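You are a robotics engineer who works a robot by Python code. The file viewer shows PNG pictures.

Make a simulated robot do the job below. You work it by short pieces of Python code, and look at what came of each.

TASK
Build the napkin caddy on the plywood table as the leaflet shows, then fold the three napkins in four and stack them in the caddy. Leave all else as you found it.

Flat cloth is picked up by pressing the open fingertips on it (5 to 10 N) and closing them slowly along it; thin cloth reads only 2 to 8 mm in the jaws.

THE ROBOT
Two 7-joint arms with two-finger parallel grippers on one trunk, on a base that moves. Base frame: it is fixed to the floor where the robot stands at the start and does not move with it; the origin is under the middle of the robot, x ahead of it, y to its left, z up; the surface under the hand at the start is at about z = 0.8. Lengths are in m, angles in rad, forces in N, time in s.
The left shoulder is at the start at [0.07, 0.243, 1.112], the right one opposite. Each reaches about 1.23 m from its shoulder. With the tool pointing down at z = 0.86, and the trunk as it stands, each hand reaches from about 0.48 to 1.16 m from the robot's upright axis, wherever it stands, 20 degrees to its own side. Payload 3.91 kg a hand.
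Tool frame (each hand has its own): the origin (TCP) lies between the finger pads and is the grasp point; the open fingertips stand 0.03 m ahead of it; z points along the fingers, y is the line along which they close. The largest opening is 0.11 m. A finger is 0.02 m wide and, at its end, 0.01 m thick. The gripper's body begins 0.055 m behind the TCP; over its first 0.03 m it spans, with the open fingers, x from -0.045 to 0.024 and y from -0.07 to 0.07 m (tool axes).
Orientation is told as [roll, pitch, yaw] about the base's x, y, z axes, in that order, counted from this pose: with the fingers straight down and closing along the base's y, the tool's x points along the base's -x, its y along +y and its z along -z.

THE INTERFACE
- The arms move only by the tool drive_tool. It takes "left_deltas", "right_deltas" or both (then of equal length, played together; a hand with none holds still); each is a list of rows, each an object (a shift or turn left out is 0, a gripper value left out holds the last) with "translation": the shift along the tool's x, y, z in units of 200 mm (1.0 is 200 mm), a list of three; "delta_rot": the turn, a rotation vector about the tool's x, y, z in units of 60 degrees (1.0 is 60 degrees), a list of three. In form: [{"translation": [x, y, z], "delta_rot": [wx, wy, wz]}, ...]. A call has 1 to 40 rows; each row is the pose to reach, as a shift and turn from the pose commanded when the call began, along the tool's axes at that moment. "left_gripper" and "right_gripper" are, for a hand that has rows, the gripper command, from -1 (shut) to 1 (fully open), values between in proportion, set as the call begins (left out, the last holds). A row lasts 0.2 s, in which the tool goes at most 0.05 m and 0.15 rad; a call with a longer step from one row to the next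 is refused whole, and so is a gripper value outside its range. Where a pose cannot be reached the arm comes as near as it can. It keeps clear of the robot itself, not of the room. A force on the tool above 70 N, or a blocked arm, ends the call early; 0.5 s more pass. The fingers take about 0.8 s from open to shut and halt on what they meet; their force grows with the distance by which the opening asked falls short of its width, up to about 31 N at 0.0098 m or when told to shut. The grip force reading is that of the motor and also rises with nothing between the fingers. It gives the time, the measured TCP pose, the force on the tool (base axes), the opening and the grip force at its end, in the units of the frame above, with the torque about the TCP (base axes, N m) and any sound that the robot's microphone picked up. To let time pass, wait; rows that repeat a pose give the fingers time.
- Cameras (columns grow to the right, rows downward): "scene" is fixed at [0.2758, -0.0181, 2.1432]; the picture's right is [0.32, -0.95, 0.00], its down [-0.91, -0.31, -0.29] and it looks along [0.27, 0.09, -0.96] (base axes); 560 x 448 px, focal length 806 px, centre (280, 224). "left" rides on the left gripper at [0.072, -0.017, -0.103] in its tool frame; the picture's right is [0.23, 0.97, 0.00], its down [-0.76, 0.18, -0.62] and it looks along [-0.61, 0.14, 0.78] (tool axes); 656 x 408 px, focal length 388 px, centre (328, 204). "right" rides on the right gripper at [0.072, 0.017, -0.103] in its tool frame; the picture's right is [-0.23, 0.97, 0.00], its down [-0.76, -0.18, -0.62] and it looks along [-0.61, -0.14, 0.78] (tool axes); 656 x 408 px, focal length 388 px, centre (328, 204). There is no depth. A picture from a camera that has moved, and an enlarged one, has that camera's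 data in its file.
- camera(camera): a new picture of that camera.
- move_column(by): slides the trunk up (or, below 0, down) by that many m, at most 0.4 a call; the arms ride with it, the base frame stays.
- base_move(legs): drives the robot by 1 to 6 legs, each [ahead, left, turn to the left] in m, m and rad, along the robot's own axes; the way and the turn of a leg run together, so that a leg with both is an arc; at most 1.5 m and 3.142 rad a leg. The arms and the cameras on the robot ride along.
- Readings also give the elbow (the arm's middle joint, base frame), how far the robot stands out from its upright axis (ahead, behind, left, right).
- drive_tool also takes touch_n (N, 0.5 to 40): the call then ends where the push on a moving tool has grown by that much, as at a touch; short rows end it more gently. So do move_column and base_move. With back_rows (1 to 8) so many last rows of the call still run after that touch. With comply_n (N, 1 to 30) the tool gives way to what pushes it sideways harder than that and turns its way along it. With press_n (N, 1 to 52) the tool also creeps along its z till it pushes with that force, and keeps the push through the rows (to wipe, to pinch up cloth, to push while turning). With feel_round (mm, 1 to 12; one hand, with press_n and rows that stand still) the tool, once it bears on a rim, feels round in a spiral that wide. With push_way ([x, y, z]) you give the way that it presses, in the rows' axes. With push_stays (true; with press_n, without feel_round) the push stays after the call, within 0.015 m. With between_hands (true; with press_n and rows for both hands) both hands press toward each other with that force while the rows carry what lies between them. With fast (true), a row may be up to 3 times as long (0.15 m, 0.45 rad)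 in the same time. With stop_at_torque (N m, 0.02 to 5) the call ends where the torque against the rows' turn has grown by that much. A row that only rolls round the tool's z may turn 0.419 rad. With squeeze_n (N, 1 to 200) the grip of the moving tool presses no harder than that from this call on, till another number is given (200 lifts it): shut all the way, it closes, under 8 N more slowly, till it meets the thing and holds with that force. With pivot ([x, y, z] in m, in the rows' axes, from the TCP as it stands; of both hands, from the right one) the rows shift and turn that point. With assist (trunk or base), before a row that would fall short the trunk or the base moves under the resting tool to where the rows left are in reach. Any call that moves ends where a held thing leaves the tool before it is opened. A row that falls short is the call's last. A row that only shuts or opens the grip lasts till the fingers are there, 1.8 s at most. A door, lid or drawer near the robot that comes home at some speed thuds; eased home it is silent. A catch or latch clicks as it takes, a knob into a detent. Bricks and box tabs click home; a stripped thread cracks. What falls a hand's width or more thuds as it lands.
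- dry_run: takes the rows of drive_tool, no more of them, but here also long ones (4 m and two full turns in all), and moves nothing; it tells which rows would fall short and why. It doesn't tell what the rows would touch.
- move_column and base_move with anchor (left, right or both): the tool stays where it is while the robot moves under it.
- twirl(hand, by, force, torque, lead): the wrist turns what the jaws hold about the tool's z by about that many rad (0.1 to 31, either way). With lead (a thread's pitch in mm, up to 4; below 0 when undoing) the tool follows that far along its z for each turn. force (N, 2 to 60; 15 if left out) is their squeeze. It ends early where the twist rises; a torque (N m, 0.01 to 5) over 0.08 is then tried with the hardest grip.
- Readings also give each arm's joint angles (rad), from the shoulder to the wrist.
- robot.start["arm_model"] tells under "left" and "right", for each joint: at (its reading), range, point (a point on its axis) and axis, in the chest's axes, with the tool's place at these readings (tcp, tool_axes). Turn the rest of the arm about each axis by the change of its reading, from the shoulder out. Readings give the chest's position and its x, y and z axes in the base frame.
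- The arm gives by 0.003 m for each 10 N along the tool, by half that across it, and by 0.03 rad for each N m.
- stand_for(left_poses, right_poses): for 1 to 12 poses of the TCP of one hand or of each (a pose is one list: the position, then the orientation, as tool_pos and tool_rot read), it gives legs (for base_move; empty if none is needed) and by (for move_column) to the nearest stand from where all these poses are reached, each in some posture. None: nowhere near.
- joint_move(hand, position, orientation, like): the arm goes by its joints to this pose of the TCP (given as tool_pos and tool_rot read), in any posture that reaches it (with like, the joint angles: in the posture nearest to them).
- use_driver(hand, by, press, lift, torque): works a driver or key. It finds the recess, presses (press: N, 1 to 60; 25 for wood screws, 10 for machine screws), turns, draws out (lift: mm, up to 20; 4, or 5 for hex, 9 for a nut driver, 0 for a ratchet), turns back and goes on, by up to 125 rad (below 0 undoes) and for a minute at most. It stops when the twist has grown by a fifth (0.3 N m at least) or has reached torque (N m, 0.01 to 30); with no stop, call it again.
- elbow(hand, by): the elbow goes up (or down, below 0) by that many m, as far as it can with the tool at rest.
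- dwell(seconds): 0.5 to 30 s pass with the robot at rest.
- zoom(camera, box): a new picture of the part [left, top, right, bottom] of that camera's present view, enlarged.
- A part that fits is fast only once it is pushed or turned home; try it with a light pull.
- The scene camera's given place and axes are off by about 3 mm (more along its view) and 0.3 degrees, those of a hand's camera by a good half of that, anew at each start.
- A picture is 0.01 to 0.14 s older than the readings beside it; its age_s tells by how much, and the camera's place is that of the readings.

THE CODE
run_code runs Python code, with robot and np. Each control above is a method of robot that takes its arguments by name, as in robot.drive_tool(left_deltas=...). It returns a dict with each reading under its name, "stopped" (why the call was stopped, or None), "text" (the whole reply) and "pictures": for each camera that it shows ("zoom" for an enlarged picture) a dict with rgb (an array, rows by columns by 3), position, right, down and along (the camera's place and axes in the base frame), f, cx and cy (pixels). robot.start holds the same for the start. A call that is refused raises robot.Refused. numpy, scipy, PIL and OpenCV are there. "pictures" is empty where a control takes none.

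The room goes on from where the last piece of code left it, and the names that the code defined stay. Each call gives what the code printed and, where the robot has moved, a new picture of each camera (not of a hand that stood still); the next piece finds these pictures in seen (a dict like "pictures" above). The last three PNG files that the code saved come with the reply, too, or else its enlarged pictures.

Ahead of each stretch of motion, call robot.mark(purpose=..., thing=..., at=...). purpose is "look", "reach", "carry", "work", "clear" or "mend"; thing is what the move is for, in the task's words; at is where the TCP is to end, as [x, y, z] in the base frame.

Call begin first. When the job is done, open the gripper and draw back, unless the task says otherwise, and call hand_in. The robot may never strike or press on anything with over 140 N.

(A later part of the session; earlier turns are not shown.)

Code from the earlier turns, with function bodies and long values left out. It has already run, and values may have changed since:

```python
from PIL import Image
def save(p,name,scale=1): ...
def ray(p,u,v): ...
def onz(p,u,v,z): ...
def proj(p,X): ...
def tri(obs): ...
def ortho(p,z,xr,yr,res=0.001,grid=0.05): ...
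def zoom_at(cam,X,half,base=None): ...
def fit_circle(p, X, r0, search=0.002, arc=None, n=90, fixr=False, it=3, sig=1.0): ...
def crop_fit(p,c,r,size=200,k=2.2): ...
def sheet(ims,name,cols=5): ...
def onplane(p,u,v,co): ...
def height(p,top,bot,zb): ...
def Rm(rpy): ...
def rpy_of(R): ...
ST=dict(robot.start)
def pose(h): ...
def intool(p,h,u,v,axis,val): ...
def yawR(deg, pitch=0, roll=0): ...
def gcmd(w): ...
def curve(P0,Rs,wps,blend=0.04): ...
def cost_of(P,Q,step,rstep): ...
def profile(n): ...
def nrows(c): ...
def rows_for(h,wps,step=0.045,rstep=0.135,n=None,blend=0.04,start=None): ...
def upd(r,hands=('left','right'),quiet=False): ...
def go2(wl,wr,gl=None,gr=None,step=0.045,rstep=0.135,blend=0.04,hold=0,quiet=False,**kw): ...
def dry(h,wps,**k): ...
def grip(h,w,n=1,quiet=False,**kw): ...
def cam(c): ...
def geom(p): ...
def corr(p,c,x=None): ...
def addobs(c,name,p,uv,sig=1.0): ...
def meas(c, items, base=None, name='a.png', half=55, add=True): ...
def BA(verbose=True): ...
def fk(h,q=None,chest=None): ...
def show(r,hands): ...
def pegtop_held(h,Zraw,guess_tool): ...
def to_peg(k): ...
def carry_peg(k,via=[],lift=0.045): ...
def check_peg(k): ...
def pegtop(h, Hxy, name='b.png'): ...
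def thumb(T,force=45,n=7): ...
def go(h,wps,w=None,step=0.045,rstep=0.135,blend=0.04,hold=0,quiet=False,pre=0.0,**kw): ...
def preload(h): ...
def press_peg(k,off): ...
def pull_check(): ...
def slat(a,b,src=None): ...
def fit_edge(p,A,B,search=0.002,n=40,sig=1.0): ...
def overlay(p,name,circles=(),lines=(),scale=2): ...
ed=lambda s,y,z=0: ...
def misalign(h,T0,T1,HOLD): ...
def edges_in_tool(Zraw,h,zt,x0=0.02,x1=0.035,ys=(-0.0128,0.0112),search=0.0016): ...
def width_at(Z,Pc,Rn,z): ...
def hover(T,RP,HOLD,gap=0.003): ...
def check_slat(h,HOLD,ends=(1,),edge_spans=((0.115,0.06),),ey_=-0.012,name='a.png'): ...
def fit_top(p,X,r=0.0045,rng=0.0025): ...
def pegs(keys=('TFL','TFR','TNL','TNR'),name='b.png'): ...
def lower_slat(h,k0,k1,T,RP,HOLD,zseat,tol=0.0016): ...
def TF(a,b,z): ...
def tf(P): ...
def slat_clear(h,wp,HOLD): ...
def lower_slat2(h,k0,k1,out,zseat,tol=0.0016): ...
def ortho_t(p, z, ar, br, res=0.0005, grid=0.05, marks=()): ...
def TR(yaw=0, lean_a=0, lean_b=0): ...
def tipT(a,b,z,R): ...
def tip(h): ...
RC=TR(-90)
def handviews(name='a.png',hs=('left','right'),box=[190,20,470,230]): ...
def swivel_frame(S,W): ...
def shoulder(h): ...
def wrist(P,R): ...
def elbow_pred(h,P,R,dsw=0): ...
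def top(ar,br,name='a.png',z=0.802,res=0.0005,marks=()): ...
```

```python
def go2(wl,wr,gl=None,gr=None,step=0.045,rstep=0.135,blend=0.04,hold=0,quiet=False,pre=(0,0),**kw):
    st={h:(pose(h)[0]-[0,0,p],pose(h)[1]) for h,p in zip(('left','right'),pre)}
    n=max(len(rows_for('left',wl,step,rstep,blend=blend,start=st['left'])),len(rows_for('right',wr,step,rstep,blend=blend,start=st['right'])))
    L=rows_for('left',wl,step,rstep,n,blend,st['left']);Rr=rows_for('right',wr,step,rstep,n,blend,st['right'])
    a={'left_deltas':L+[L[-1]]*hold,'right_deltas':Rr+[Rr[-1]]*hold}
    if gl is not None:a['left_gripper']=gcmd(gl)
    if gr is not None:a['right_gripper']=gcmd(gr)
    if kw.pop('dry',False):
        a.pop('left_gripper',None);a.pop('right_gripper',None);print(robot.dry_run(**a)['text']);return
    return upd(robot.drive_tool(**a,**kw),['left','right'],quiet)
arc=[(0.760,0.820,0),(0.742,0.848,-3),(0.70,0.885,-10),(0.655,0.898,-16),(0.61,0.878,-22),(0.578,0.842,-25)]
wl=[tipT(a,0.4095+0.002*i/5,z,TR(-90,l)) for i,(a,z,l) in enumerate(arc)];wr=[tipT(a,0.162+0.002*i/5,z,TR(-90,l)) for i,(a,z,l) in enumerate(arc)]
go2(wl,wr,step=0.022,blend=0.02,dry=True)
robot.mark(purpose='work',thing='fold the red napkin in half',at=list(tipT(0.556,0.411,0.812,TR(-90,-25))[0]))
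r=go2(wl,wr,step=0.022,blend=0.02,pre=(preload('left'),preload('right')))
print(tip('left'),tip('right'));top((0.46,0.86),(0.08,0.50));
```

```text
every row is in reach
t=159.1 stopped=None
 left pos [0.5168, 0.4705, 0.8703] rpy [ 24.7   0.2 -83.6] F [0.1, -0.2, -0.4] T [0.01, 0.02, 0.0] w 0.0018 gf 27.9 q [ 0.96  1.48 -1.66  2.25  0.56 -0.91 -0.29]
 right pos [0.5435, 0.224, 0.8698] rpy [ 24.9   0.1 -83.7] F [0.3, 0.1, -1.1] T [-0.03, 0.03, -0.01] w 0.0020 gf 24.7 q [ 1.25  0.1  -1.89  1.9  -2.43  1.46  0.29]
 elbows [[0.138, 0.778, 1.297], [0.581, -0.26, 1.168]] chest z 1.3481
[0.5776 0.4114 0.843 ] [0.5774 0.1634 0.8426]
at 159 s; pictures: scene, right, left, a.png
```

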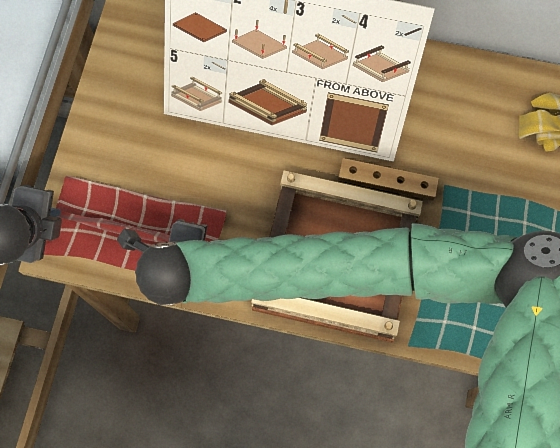

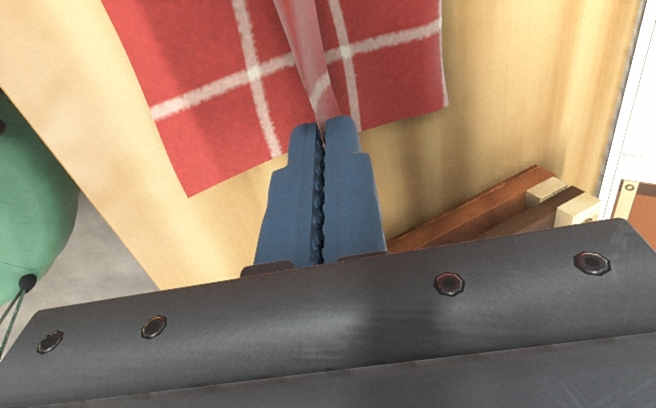

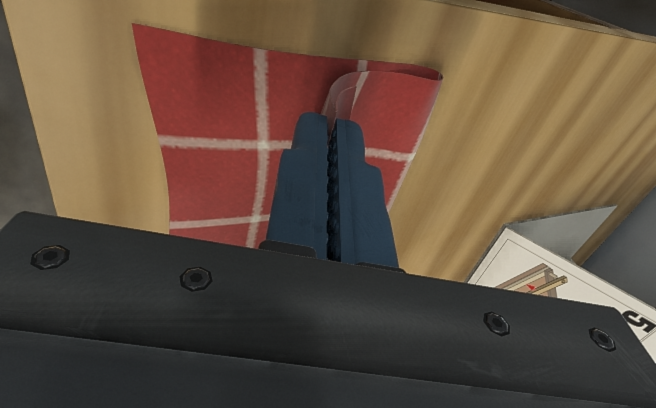

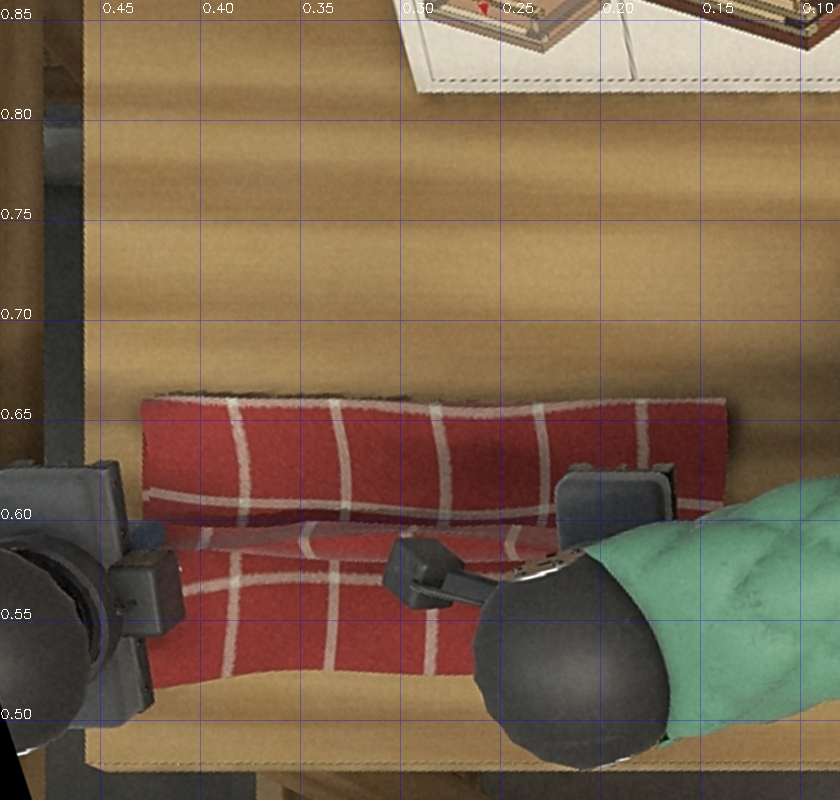

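```python
RL=TR(-90,-28)
r=go2([tipT(0.566,0.411,0.822,RL),tipT(0.555,0.411,0.814,RL)],[tipT(0.566,0.1635,0.822,RL),tipT(0.555,0.1635,0.814,RL)],step=0.014,blend=0.01)
handviews('b.png')
robot.mark(purpose='clear',thing='red napkin',at=list(tipT(0.53,0.411,0.86,RL)[0]))
r=upd(robot.drive_tool(left_deltas=[{}],right_deltas=[{}],left_gripper=gcmd(0.024),right_gripper=gcmd(0.024)),quiet=True)
handviews('c.png')
r=go2([tipT(0.535,0.411,0.835,RL),tipT(0.525,0.411,0.875,TR(-90,-20))],[tipT(0.535,0.1635,0.835,RL),tipT(0.525,0.1635,0.875,TR(-90,-20))],step=0.02,blend=0.02)
top((0.46,0.76),(0.08,0.50));
```

```text
t=160.8 stopped=None
 left pos [0.4932, 0.468, 0.8403] rpy [ 28.1  -0.4 -83.8] F [-0.3, 0.3, -0.2] T [-0.05, -0.03, -0.03] w 0.0018 gf 28.3 q [ 0.89  1.48 -1.69  2.26  0.36 -0.86 -0.15]
 right pos [0.5198, 0.2216, 0.8401] rpy [ 28.    0.1 -83.8] F [0.3, 0.3, -1.1] T [-0.05, 0.03, -0.03] w 0.0020 gf 25.0 q [ 1.22  0.08 -1.95  1.91 -2.53  1.48  0.35]
 elbows [[0.134, 0.778, 1.291], [0.573, -0.252, 1.147]] chest z 1.3481
t=163.2 stopped=None
 left pos [0.466, 0.464, 0.9028] rpy [ 20.4   0.3 -83.8] F [-0.2, 0.2, -0.3] T [-0.03, -0.03, -0.02] w 0.0238 gf 0.1 q [ 0.94  1.56 -1.62  2.36  0.66 -0.97 -0.34]
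 right pos [0.493, 0.2189, 0.9029] rpy [ 19.9   0.1 -83.7] F [0.2, 0.1, -1.2] T [-0.03, 0.0, -0.03] w 0.0240 gf 0.0 q [ 1.25  0.1  -1.85  2.   -2.33  1.54  0.32]
 elbows [[0.103, 0.783, 1.323], [0.581, -0.261, 1.168]] chest z 1.3481
at 163 s; pictures: scene, right, left, b.png, c.png, a.png
```

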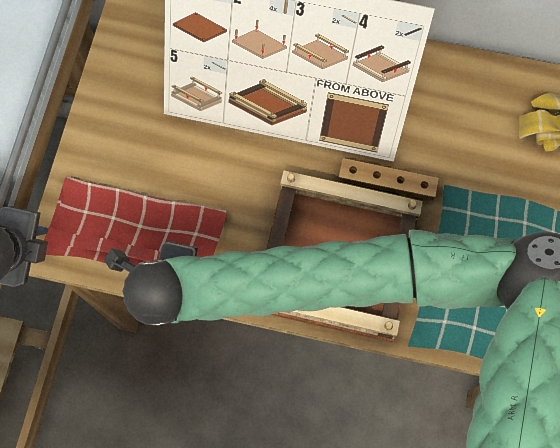

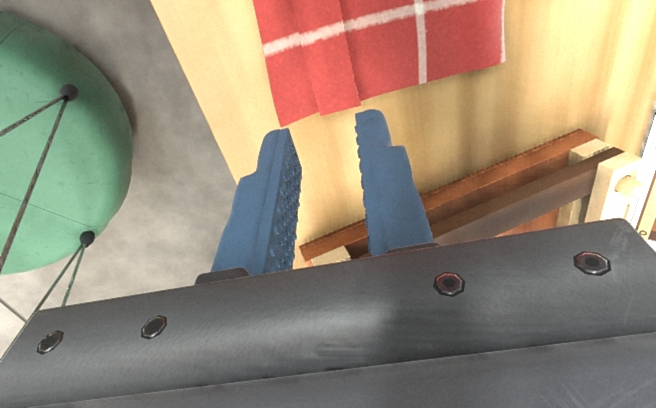

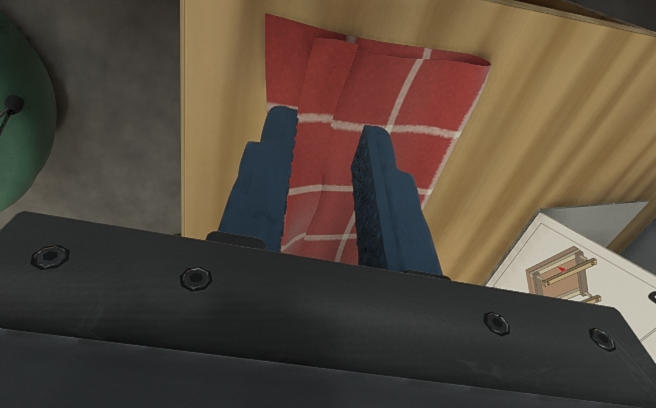

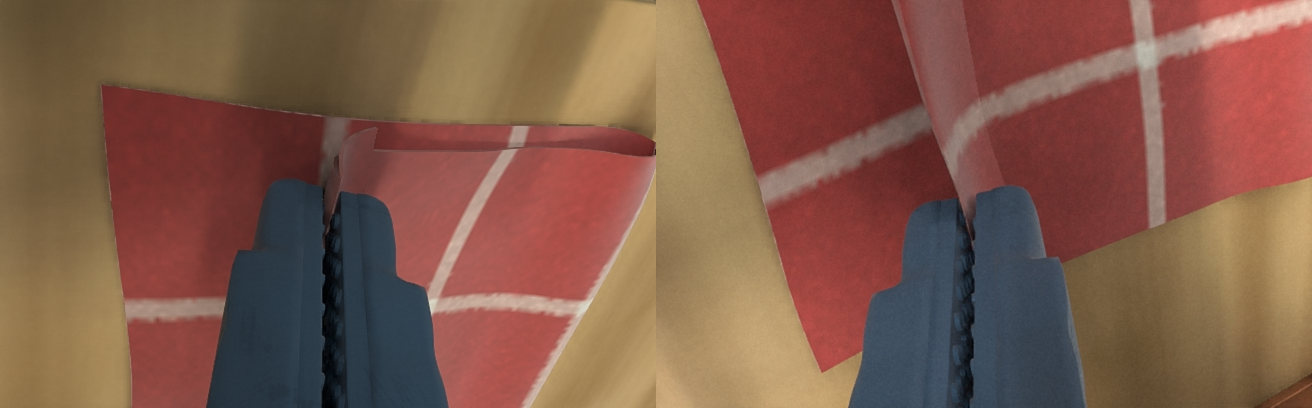

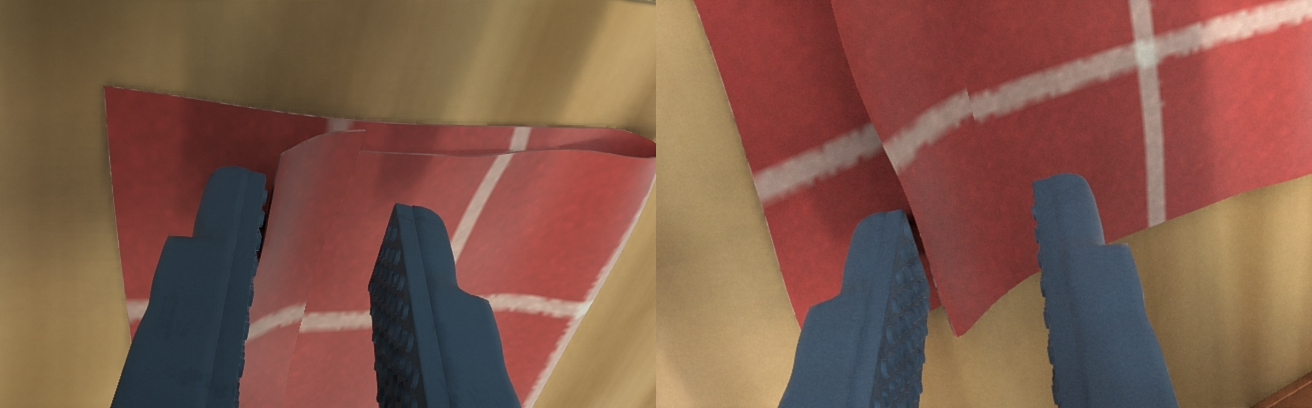

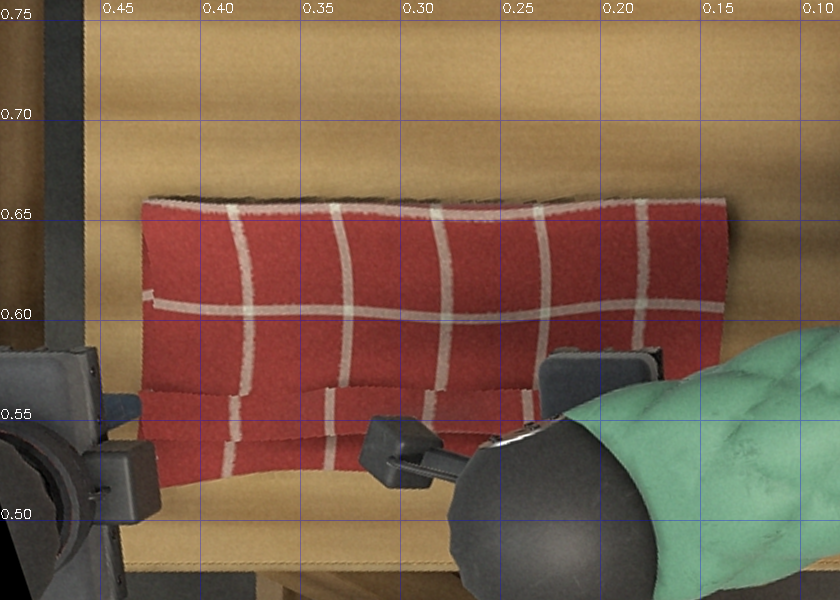

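```python
save(robot.zoom(camera='left',box=[280,15,390,85])['pictures']['zoom'],'a.png',1.5)
save(robot.zoom(camera='left',box=[400,25,510,95])['pictures']['zoom'],'b.png',1.5)
save(robot.zoom(camera='right',box=[270,60,380,130])['pictures']['zoom'],'c.png',1.5)
```

```text
at 163 s; pictures: a.png, b.png, c.png
```

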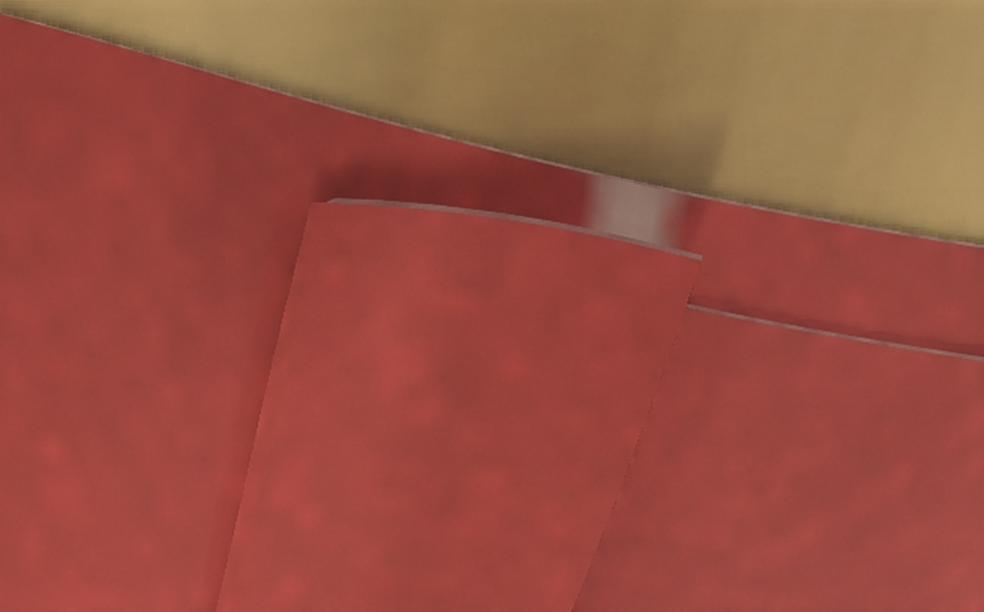

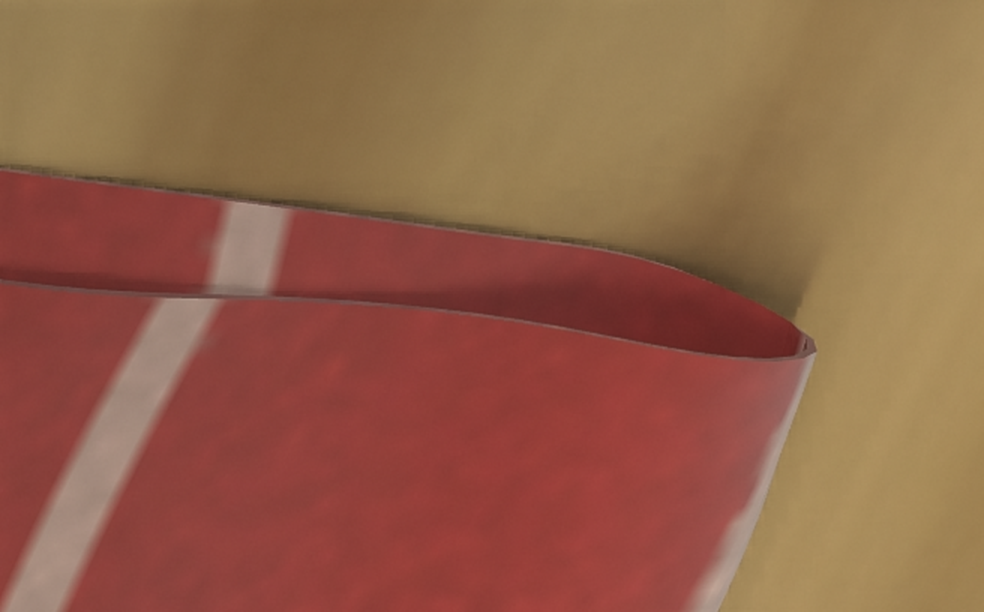

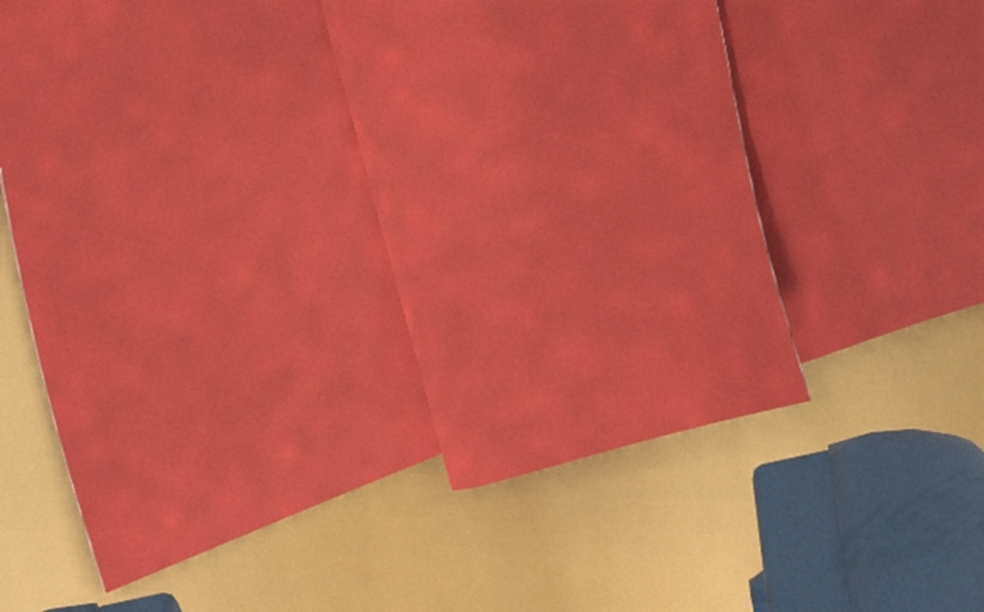

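```python
RP_=TR(-90,3)
robot.mark(purpose='mend',thing='red napkin: turned-back edge',at=list(tipT(0.650,0.405,0.802,RP_)[0]))
r=go2([tipT(0.645,0.405,0.86,RP_),tipT(0.6495,0.405,0.814,RP_)],[tipT(0.645,0.165,0.86,RP_),tipT(0.650,0.165,0.814,RP_)],gl=0.034,gr=0.034,step=0.035,blend=0.025,quiet=True)
r=upd(robot.drive_tool(left_deltas=[{}]*7,right_deltas=[{}]*7,press_n=6))
print(tip('left'),tip('right'));handviews('b.png')
r=upd(robot.drive_tool(left_deltas=[{}]*3,right_deltas=[{}]*3,left_gripper=-1,right_gripper=-1,press_n=6,squeeze_n=25))
print(tip('left'),tip('right'));handviews('c.png')
top((0.46,0.76),(0.08,0.50));
```

```text
t=166.6 stopped=None
 left pos [0.6024, 0.474, 0.8314] rpy [ -2.9   0.1 -83.5] F [-1.7, 1.8, 6.4] T [0.01, -0.17, 0.0] w 0.0336 gf 0.0 q [ 1.1   1.25 -1.66  1.91  1.26 -1.16 -0.73]
 right pos [0.6293, 0.2356, 0.8311] rpy [ -2.5  -0.2 -83.7] F [2.9, 1.5, 4.5] T [0.17, -0.18, 0.0] w 0.0344 gf 1.6 q [ 1.19  0.08 -1.74  1.53 -1.92  1.38 -0.17]
 extra {'left_mean force': [-0.42, 0.5, 0.71], 'right_mean force': [0.13, -0.23, 0.4]}
 elbows [[0.251, 0.745, 1.254], [0.57, -0.251, 1.14]] chest z 1.3481
[0.649  0.4054 0.8014] [0.6499 0.1654 0.8011]
t=168.5 stopped=None
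 left pos [0.6027, 0.4735, 0.8315] rpy [ -3.1   0.2 -83.6] F [1.2, -0.3, 7.1] T [-0.04, 0.01, -0.02] w 0.0088 gf 24.0 q [ 1.1   1.25 -1.66  1.91  1.26 -1.16 -0.73]
 right pos [0.6295, 0.2362, 0.8313] rpy [ -2.8  -0.1 -83.7] F [0.7, 1.6, 5.3] T [0.0, -0.06, 0.0] w 0.0020 gf 31.5 q [ 1.19  0.08 -1.74  1.53 -1.91  1.38 -0.17]
 extra {'left_mean force': [1.0, -0.21, 6.58], 'right_mean force': [0.39, 1.05, 6.31]}
 elbows [[0.251, 0.744, 1.253], [0.57, -0.251, 1.14]] chest z 1.3478
[0.6492 0.4049 0.8015] [0.6501 0.166  0.8013]
at 169 s; pictures: scene, right, left, b.png, c.png, a.png
```

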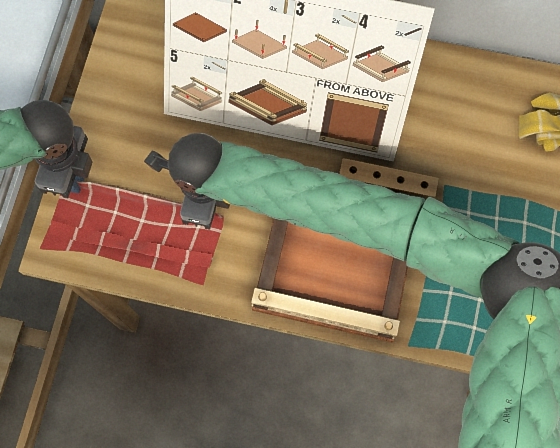

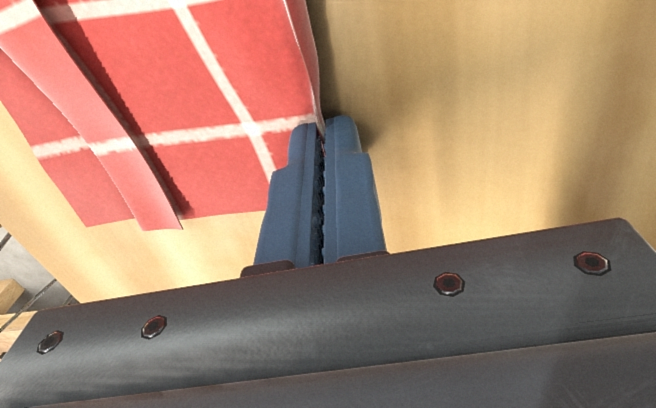

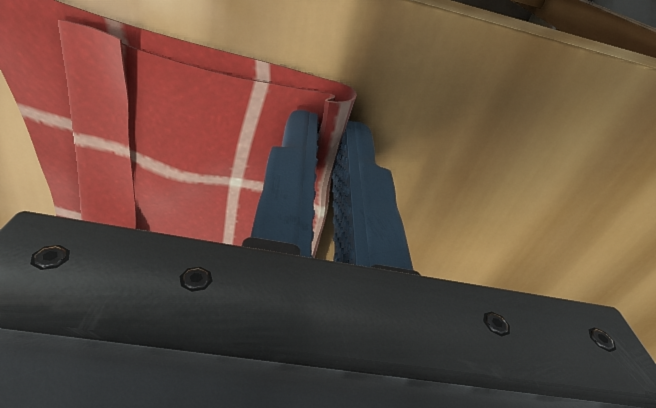

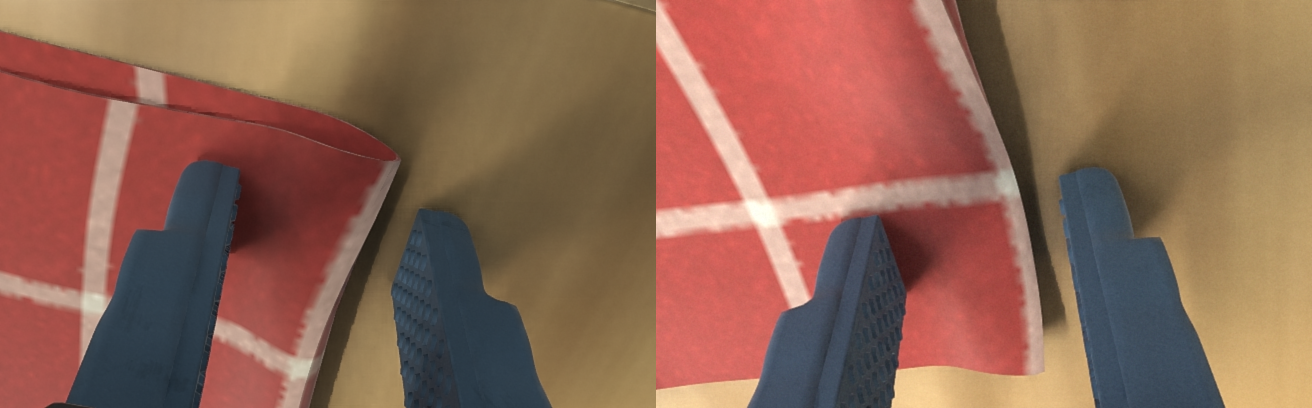

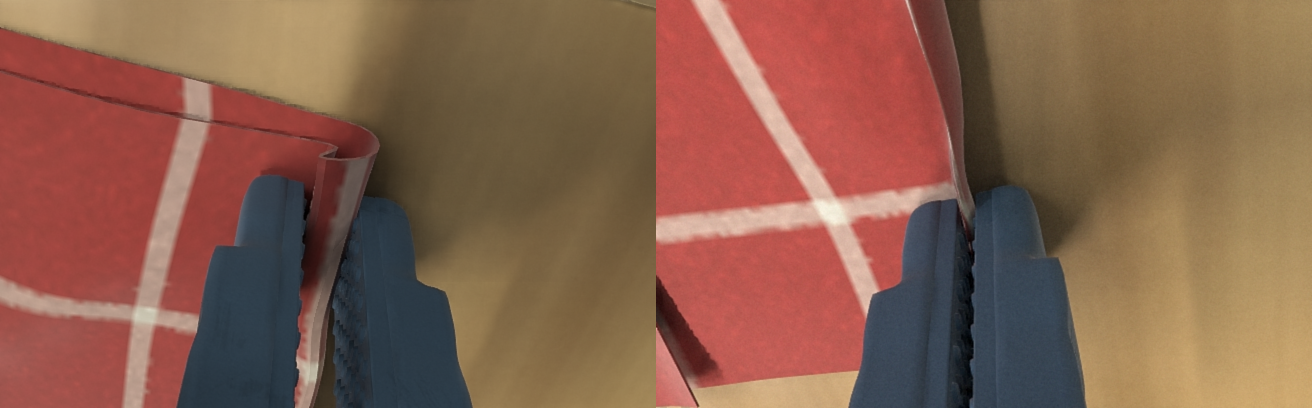

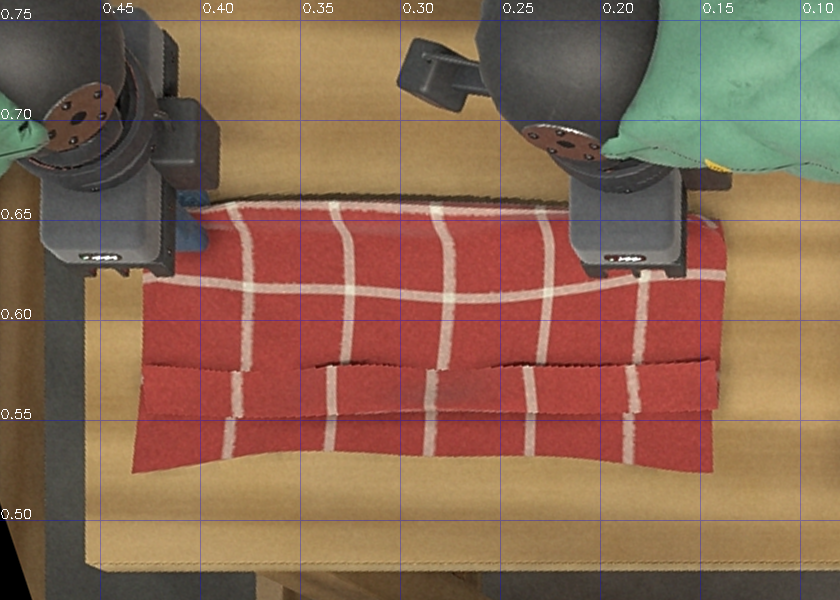

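```python
RV=TR(-90,0)
r=go2([tipT(0.645,0.405,0.83,RV),tipT(0.60,0.405,0.90,RV),tipT(0.57,0.405,0.955,RV)],[tipT(0.645,0.166,0.83,RV),tipT(0.60,0.166,0.90,RV),tipT(0.57,0.166,0.955,RV)],step=0.022,blend=0.025,pre=(preload('left'),preload('right')),hold=2)
handviews('b.png',box=[100,0,560,286]);top((0.46,0.76),(0.08,0.50));
```

```text
t=171.1 stopped=None
 left pos [0.5229, 0.4652, 0.9855] rpy [ -0.3  -0.1 -83.7] F [-0.1, -1.6, -0.3] T [-0.04, -0.05, -0.01] w 0.0070 gf 23.5 q [ 1.18  1.48 -1.53  2.24  1.31 -1.32 -0.67]
 right pos [0.5489, 0.2261, 0.9848] rpy [  0.    0.3 -83.7] F [-0.1, 1.4, -0.8] T [0.07, 0.04, -0.01] w 0.0020 gf 31.0 q [ 1.31  0.13 -1.65  1.87 -1.86  1.53  0.07]
 extra {'left_mean force': [-0.06, -2.04, -0.21], 'right_mean force': [-0.26, 1.65, -0.6]}
 elbows [[0.151, 0.777, 1.316], [0.592, -0.278, 1.208]] chest z 1.3477
at 172 s; pictures: scene, right, left, b.png, a.png
```

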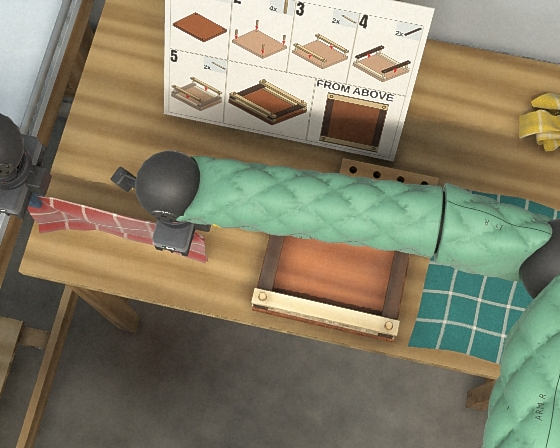

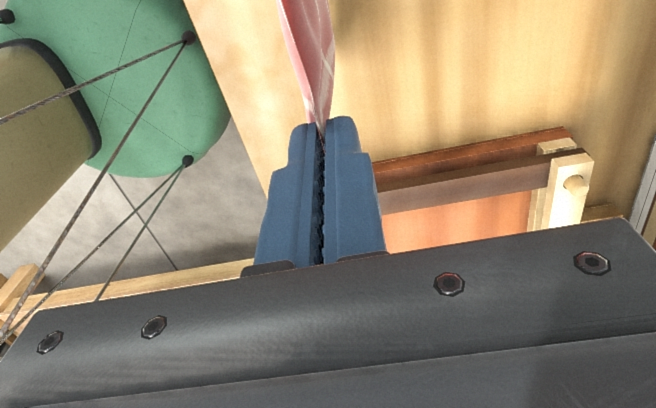

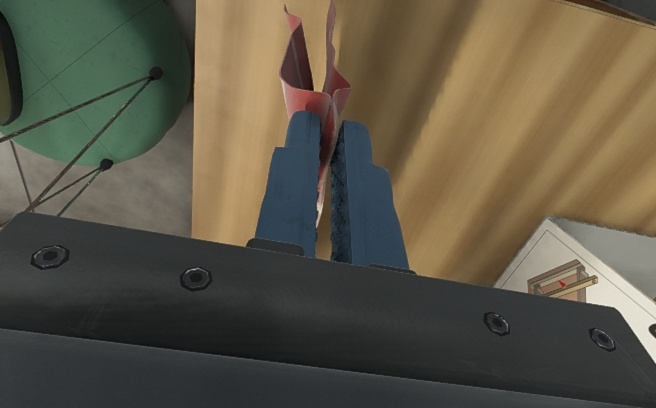

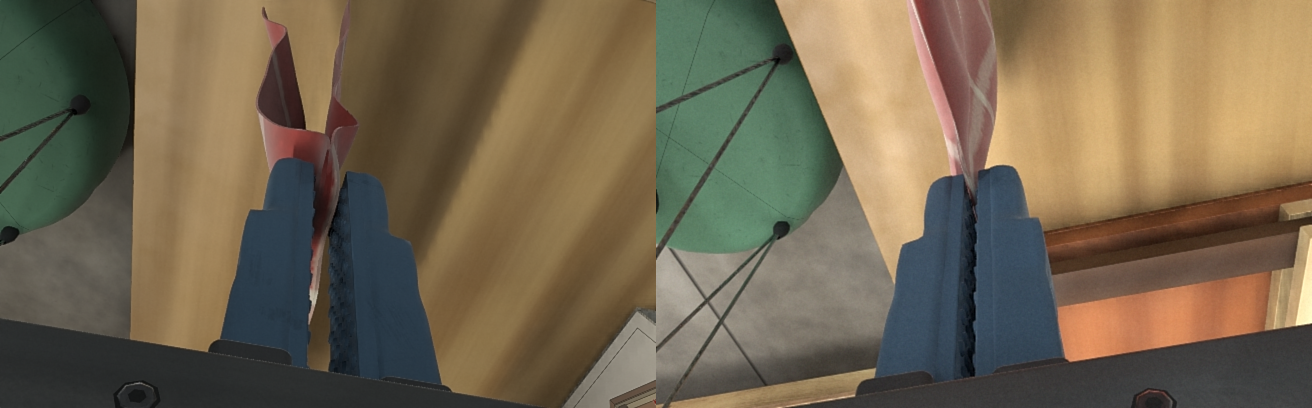

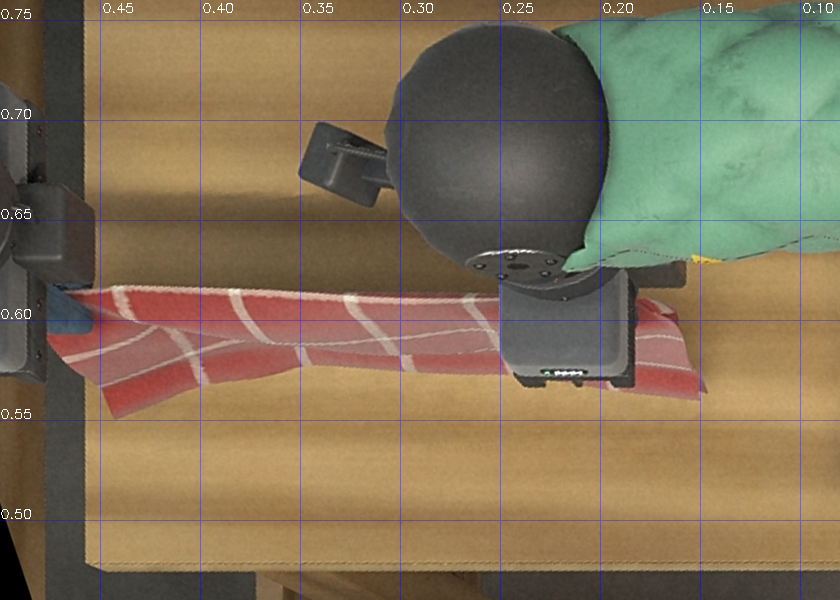

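```python
lay=[(0.585,0.932,3),(0.65,0.868,15),(0.695,0.828,25),(0.712,0.815,30)]
wl=[tipT(a,0.404,z,TR(-90,l)) for a,z,l in lay];wr=[tipT(a,0.166,z,TR(-90,l)) for a,z,l in lay]
go2(wl,wr,step=0.02,blend=0.02,dry=True)
r=go2(wl,wr,step=0.02,blend=0.02)
handviews('b.png',box=[100,0,560,286]);top((0.46,0.76),(0.08,0.50));
```

```text
every row is in reach
t=175.7 stopped=None
 left pos [0.678, 0.4811, 0.8418] rpy [-29.7  -0.2 -83.9] F [-0.2, -0.9, -0.5] T [-0.01, 0.01, 0.0] w 0.0072 gf 24.2 q [ 1.15  1.03 -1.61  1.52  1.66 -1.58 -0.99]
 right pos [0.7038, 0.2442, 0.8411] rpy [-30.   -0.2 -83.6] F [-0.9, -0.3, 0.0] T [0.18, -0.11, -0.05] w 0.0020 gf 31.2 q [ 1.16 -0.04 -1.61  1.07 -1.49  1.63 -0.55]
 elbows [[0.351, 0.689, 1.222], [0.563, -0.182, 1.131]] chest z 1.3473
at 176 s; pictures: scene, right, left, b.png, a.png
```

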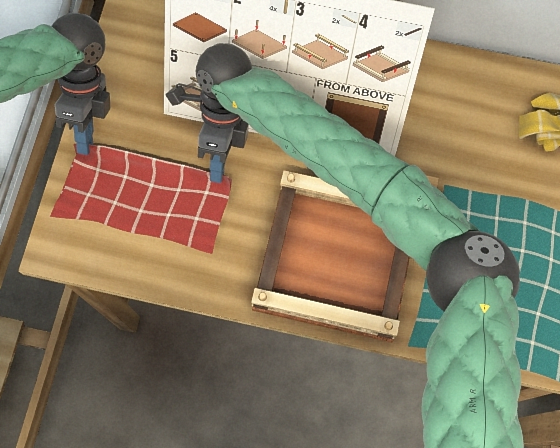

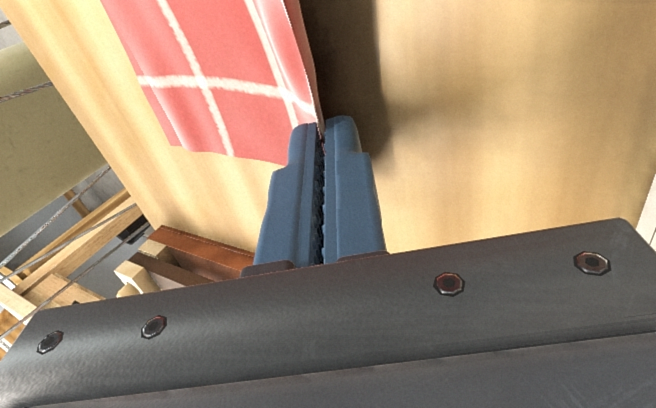

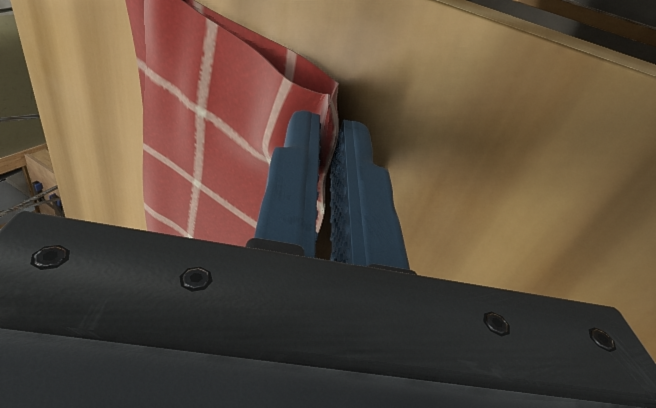

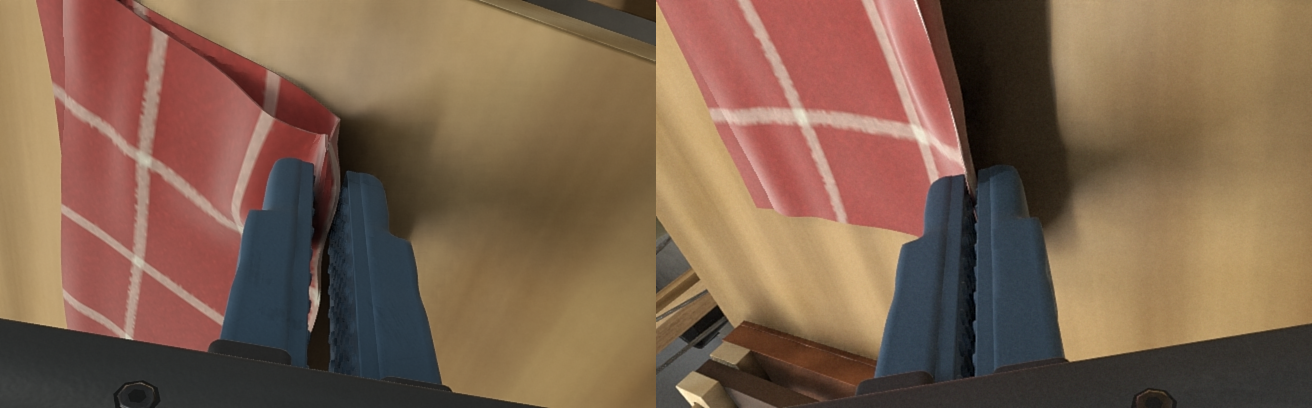

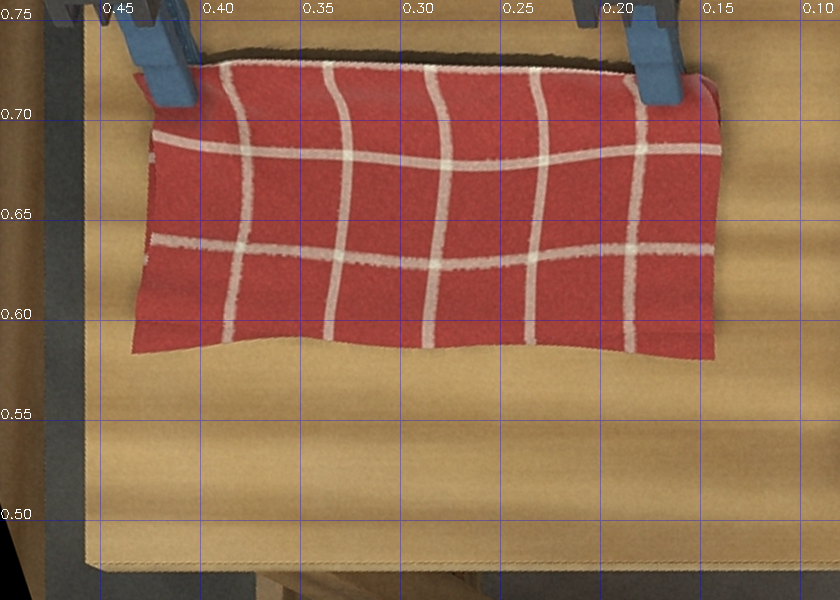

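```python
robot.mark(purpose='clear',thing='red napkin',at=list(tipT(0.725,0.404,0.86,TR(-90,25))[0]))
r=upd(robot.drive_tool(left_deltas=[{}],right_deltas=[{}],left_gripper=gcmd(0.024),right_gripper=gcmd(0.024)),quiet=True)
RN=TR(0,-9);RF=TR(-180,9)
wl=[tipT(0.728,0.404,0.85,TR(-90,25)),tipT(0.63,0.40,0.88,TR(-40,5)),tipT(0.606,0.30,0.875,RN)]
wr=[tipT(0.728,0.166,0.85,TR(-90,25)),tipT(0.715,0.16,0.88,TR(-145,12)),tipT(0.705,0.26,0.875,RF)]
go2(wl,wr,step=0.04,blend=0.025,dry=True)
go2(wl+[tipT(0.61,0.288,0.802,RN)],wr+[tipT(0.70,0.284,0.802,RF)],step=0.04,blend=0.025,dry=True)
top((0.46,0.76),(0.08,0.50));
```

```text
every row is in reach
every row is in reach
at 176 s; pictures: scene, right, left, a.png
```

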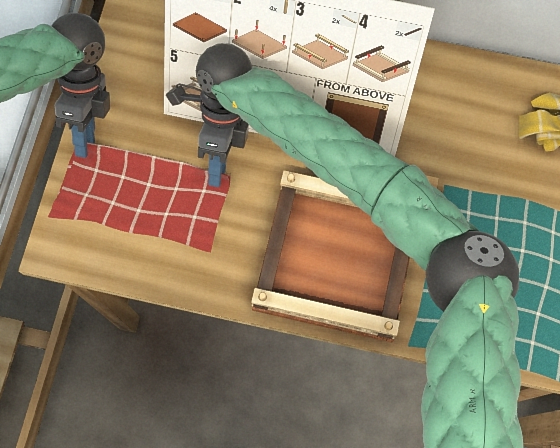

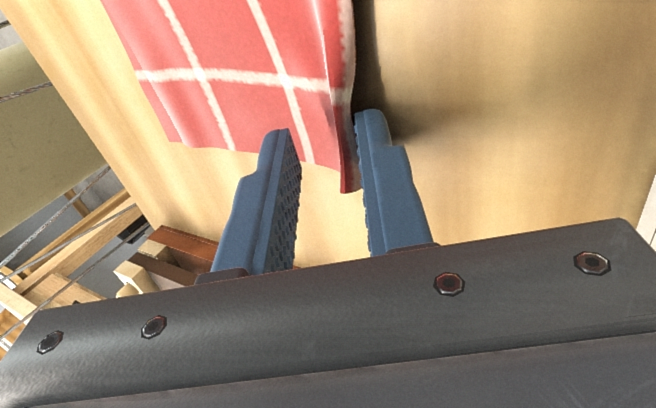

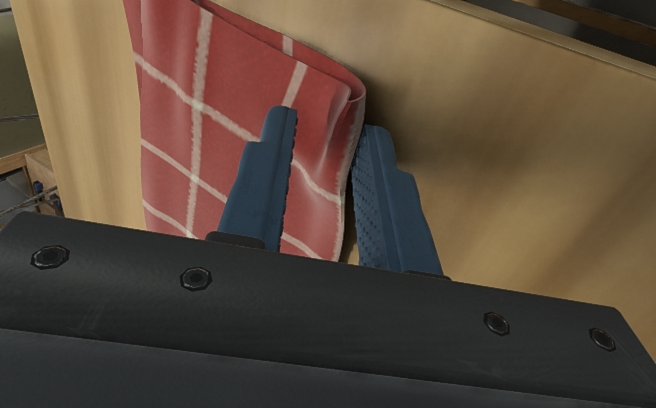

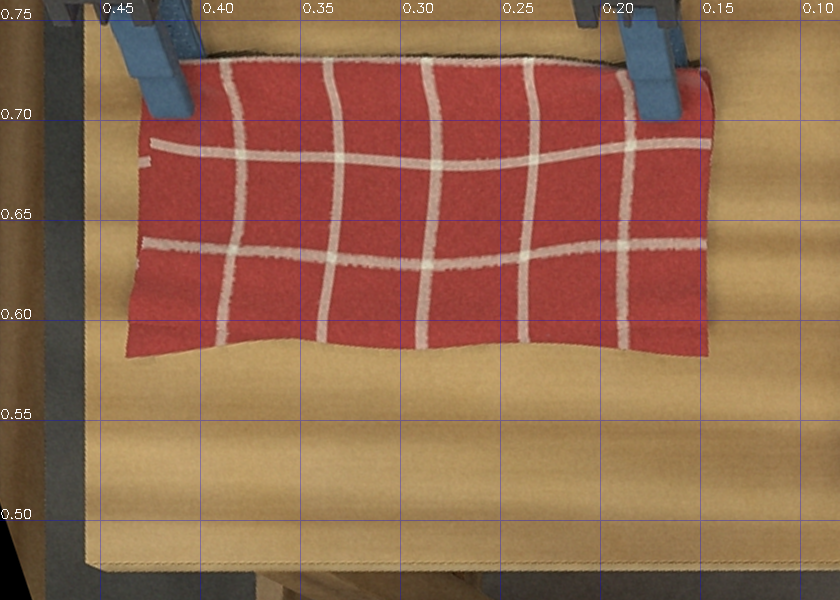

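```python
wl=[tipT(0.735,0.404,0.84,TR(-90,25)),tipT(0.72,0.404,0.875,TR(-85,15)),tipT(0.63,0.39,0.885,TR(-40,3)),tipT(0.606,0.30,0.875,RN)]
wr=[tipT(0.735,0.166,0.84,TR(-90,25)),tipT(0.725,0.166,0.875,TR(-95,15)),tipT(0.715,0.16,0.885,TR(-145,10)),tipT(0.705,0.26,0.875,RF)]
robot.mark(purpose='reach',thing='red napkin, middle line',at=list(tipT(0.61,0.288,0.802,RN)[0]))
r=go2(wl,wr,step=0.035,blend=0.02)
Image.fromarray(np.hstack([ortho_t(corr(cam(h),h),0.802,(0.54,0.78),(0.12,0.46),0.0005) for h in ('left','right')])).save('a.png')
```

```text
t=180.7 stopped=None
 left pos [0.5647, 0.3634, 0.9039] rpy [ 0.2 -8.8  6.2] F [-0.2, 0.3, -0.1] T [-0.05, -0.02, -0.01] w 0.0244 gf 0.0 q [ 1.07  1.25 -1.57  2.22  0.99 -1.24  1.18]
 right pos [0.6778, 0.336, 0.9044] rpy [   0.    -9.2 -173.8] F [-0.3, -0.2, -0.2] T [0.04, -0.02, 0.0] w 0.0240 gf 0.1 q [ 1.22 -0.11 -1.61  1.25 -1.75  1.5   1.26]
 elbows [[0.251, 0.744, 1.249], [0.571, -0.147, 1.165]] chest z 1.3472
at 181 s; pictures: scene, right, left, a.png
```

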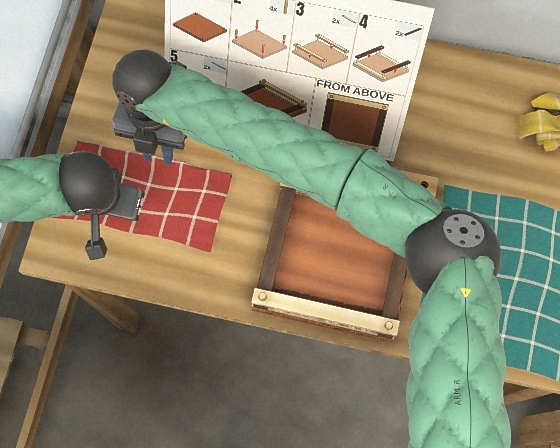

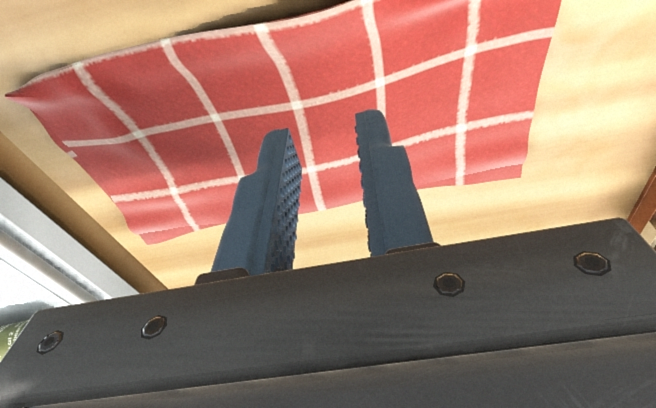

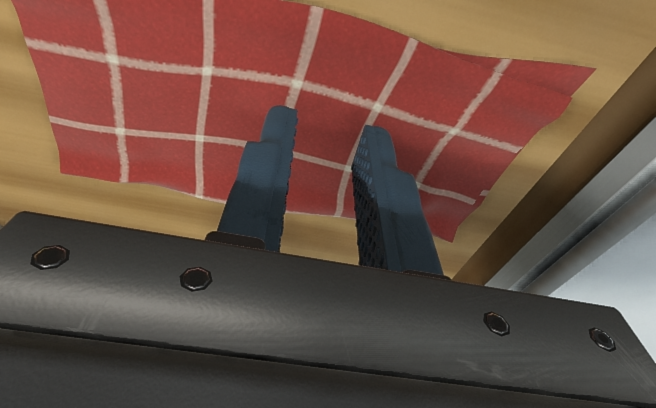

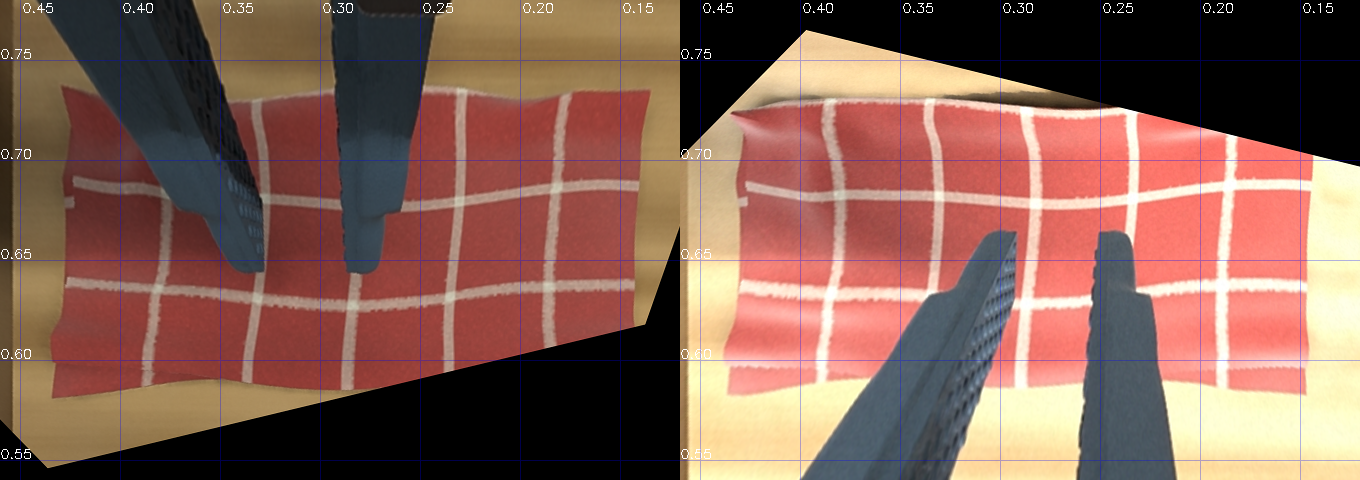

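```python
def pinch2(force=6.5,n=7,view=True):
    r=upd(robot.drive_tool(left_deltas=[{}]*n,right_deltas=[{}]*n,press_n=force),quiet=True)
    print('pressed',tip('left'),tip('right'),r['left_ft_force'],r['right_ft_force'])
    if min(r['left_ft_force'][2],r['right_ft_force'][2])<3:
        r=upd(robot.drive_tool(left_deltas=[{}]*3,right_deltas=[{}]*3,press_n=force),quiet=True);print('pressed',tip('left'),tip('right'),r['left_ft_force'],r['right_ft_force'])
    r=upd(robot.drive_tool(left_deltas=[{}]*4,right_deltas=[{}]*4,left_gripper=-1,right_gripper=-1,press_n=force,squeeze_n=25))
    if view: handviews('b.png',box=[100,0,560,286])
r=go2([tipT(0.612,0.288,0.84,RN),tipT(0.613,0.288,0.814,RN)],[tipT(0.701,0.285,0.84,RF),tipT(0.700,0.285,0.814,RF)],gl=0.038,gr=0.038,step=0.03,blend=0.015)
pinch2()
top((0.46,0.76),(0.08,0.50));
```

```text
t=181.7 stopped=None
 left pos [0.5735, 0.3528, 0.8436] rpy [ 0.2 -8.8  6.2] F [-0.1, 0.0, 0.3] T [-0.02, 0.0, 0.0] w 0.0382 gf 0.0 q [ 1.02  1.18 -1.61  2.13  0.91 -1.18  1.21]
 right pos [0.6696, 0.3598, 0.8439] rpy [   0.    -9.  -173.8] F [0.0, -0.1, -0.2] T [0.03, 0.0, 0.0] w 0.0380 gf 0.0 q [ 1.16 -0.17 -1.64  1.14 -1.8   1.45  1.23]
 elbows [[0.273, 0.729, 1.221], [0.5509, -0.114, 1.135]] chest z 1.3479
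pressed [0.6151 0.2885 0.8032] [0.6981 0.2847 0.8028] [-1.0, 2.1, 10.3] [1.0, -0.3, 5.6]
t=185.6 stopped=None
 left pos [0.5759, 0.3535, 0.8329] rpy [ 0.  -9.   6.3] F [1.6, 0.4, 6.8] T [-0.05, -0.02, 0.0] w 0.0024 gf 31.2 q [ 1.    1.17 -1.61  2.11  0.9  -1.16  1.21]
 right pos [0.6668, 0.3604, 0.8325] rpy [   0.    -8.7 -173.5] F [0.2, 0.2, 6.9] T [0.06, -0.04, -0.01] w 0.0018 gf 31.4 q [ 1.15 -0.18 -1.65  1.13 -1.81  1.44  1.22]
 extra {'left_mean force': [1.66, 0.42, 6.7], 'right_mean force': [-0.08, 0.02, 6.49]}
 elbows [[0.274, 0.727, 1.216], [0.548, -0.112, 1.129]] chest z 1.3479
at 186 s; pictures: scene, right, left, b.png, a.png
```

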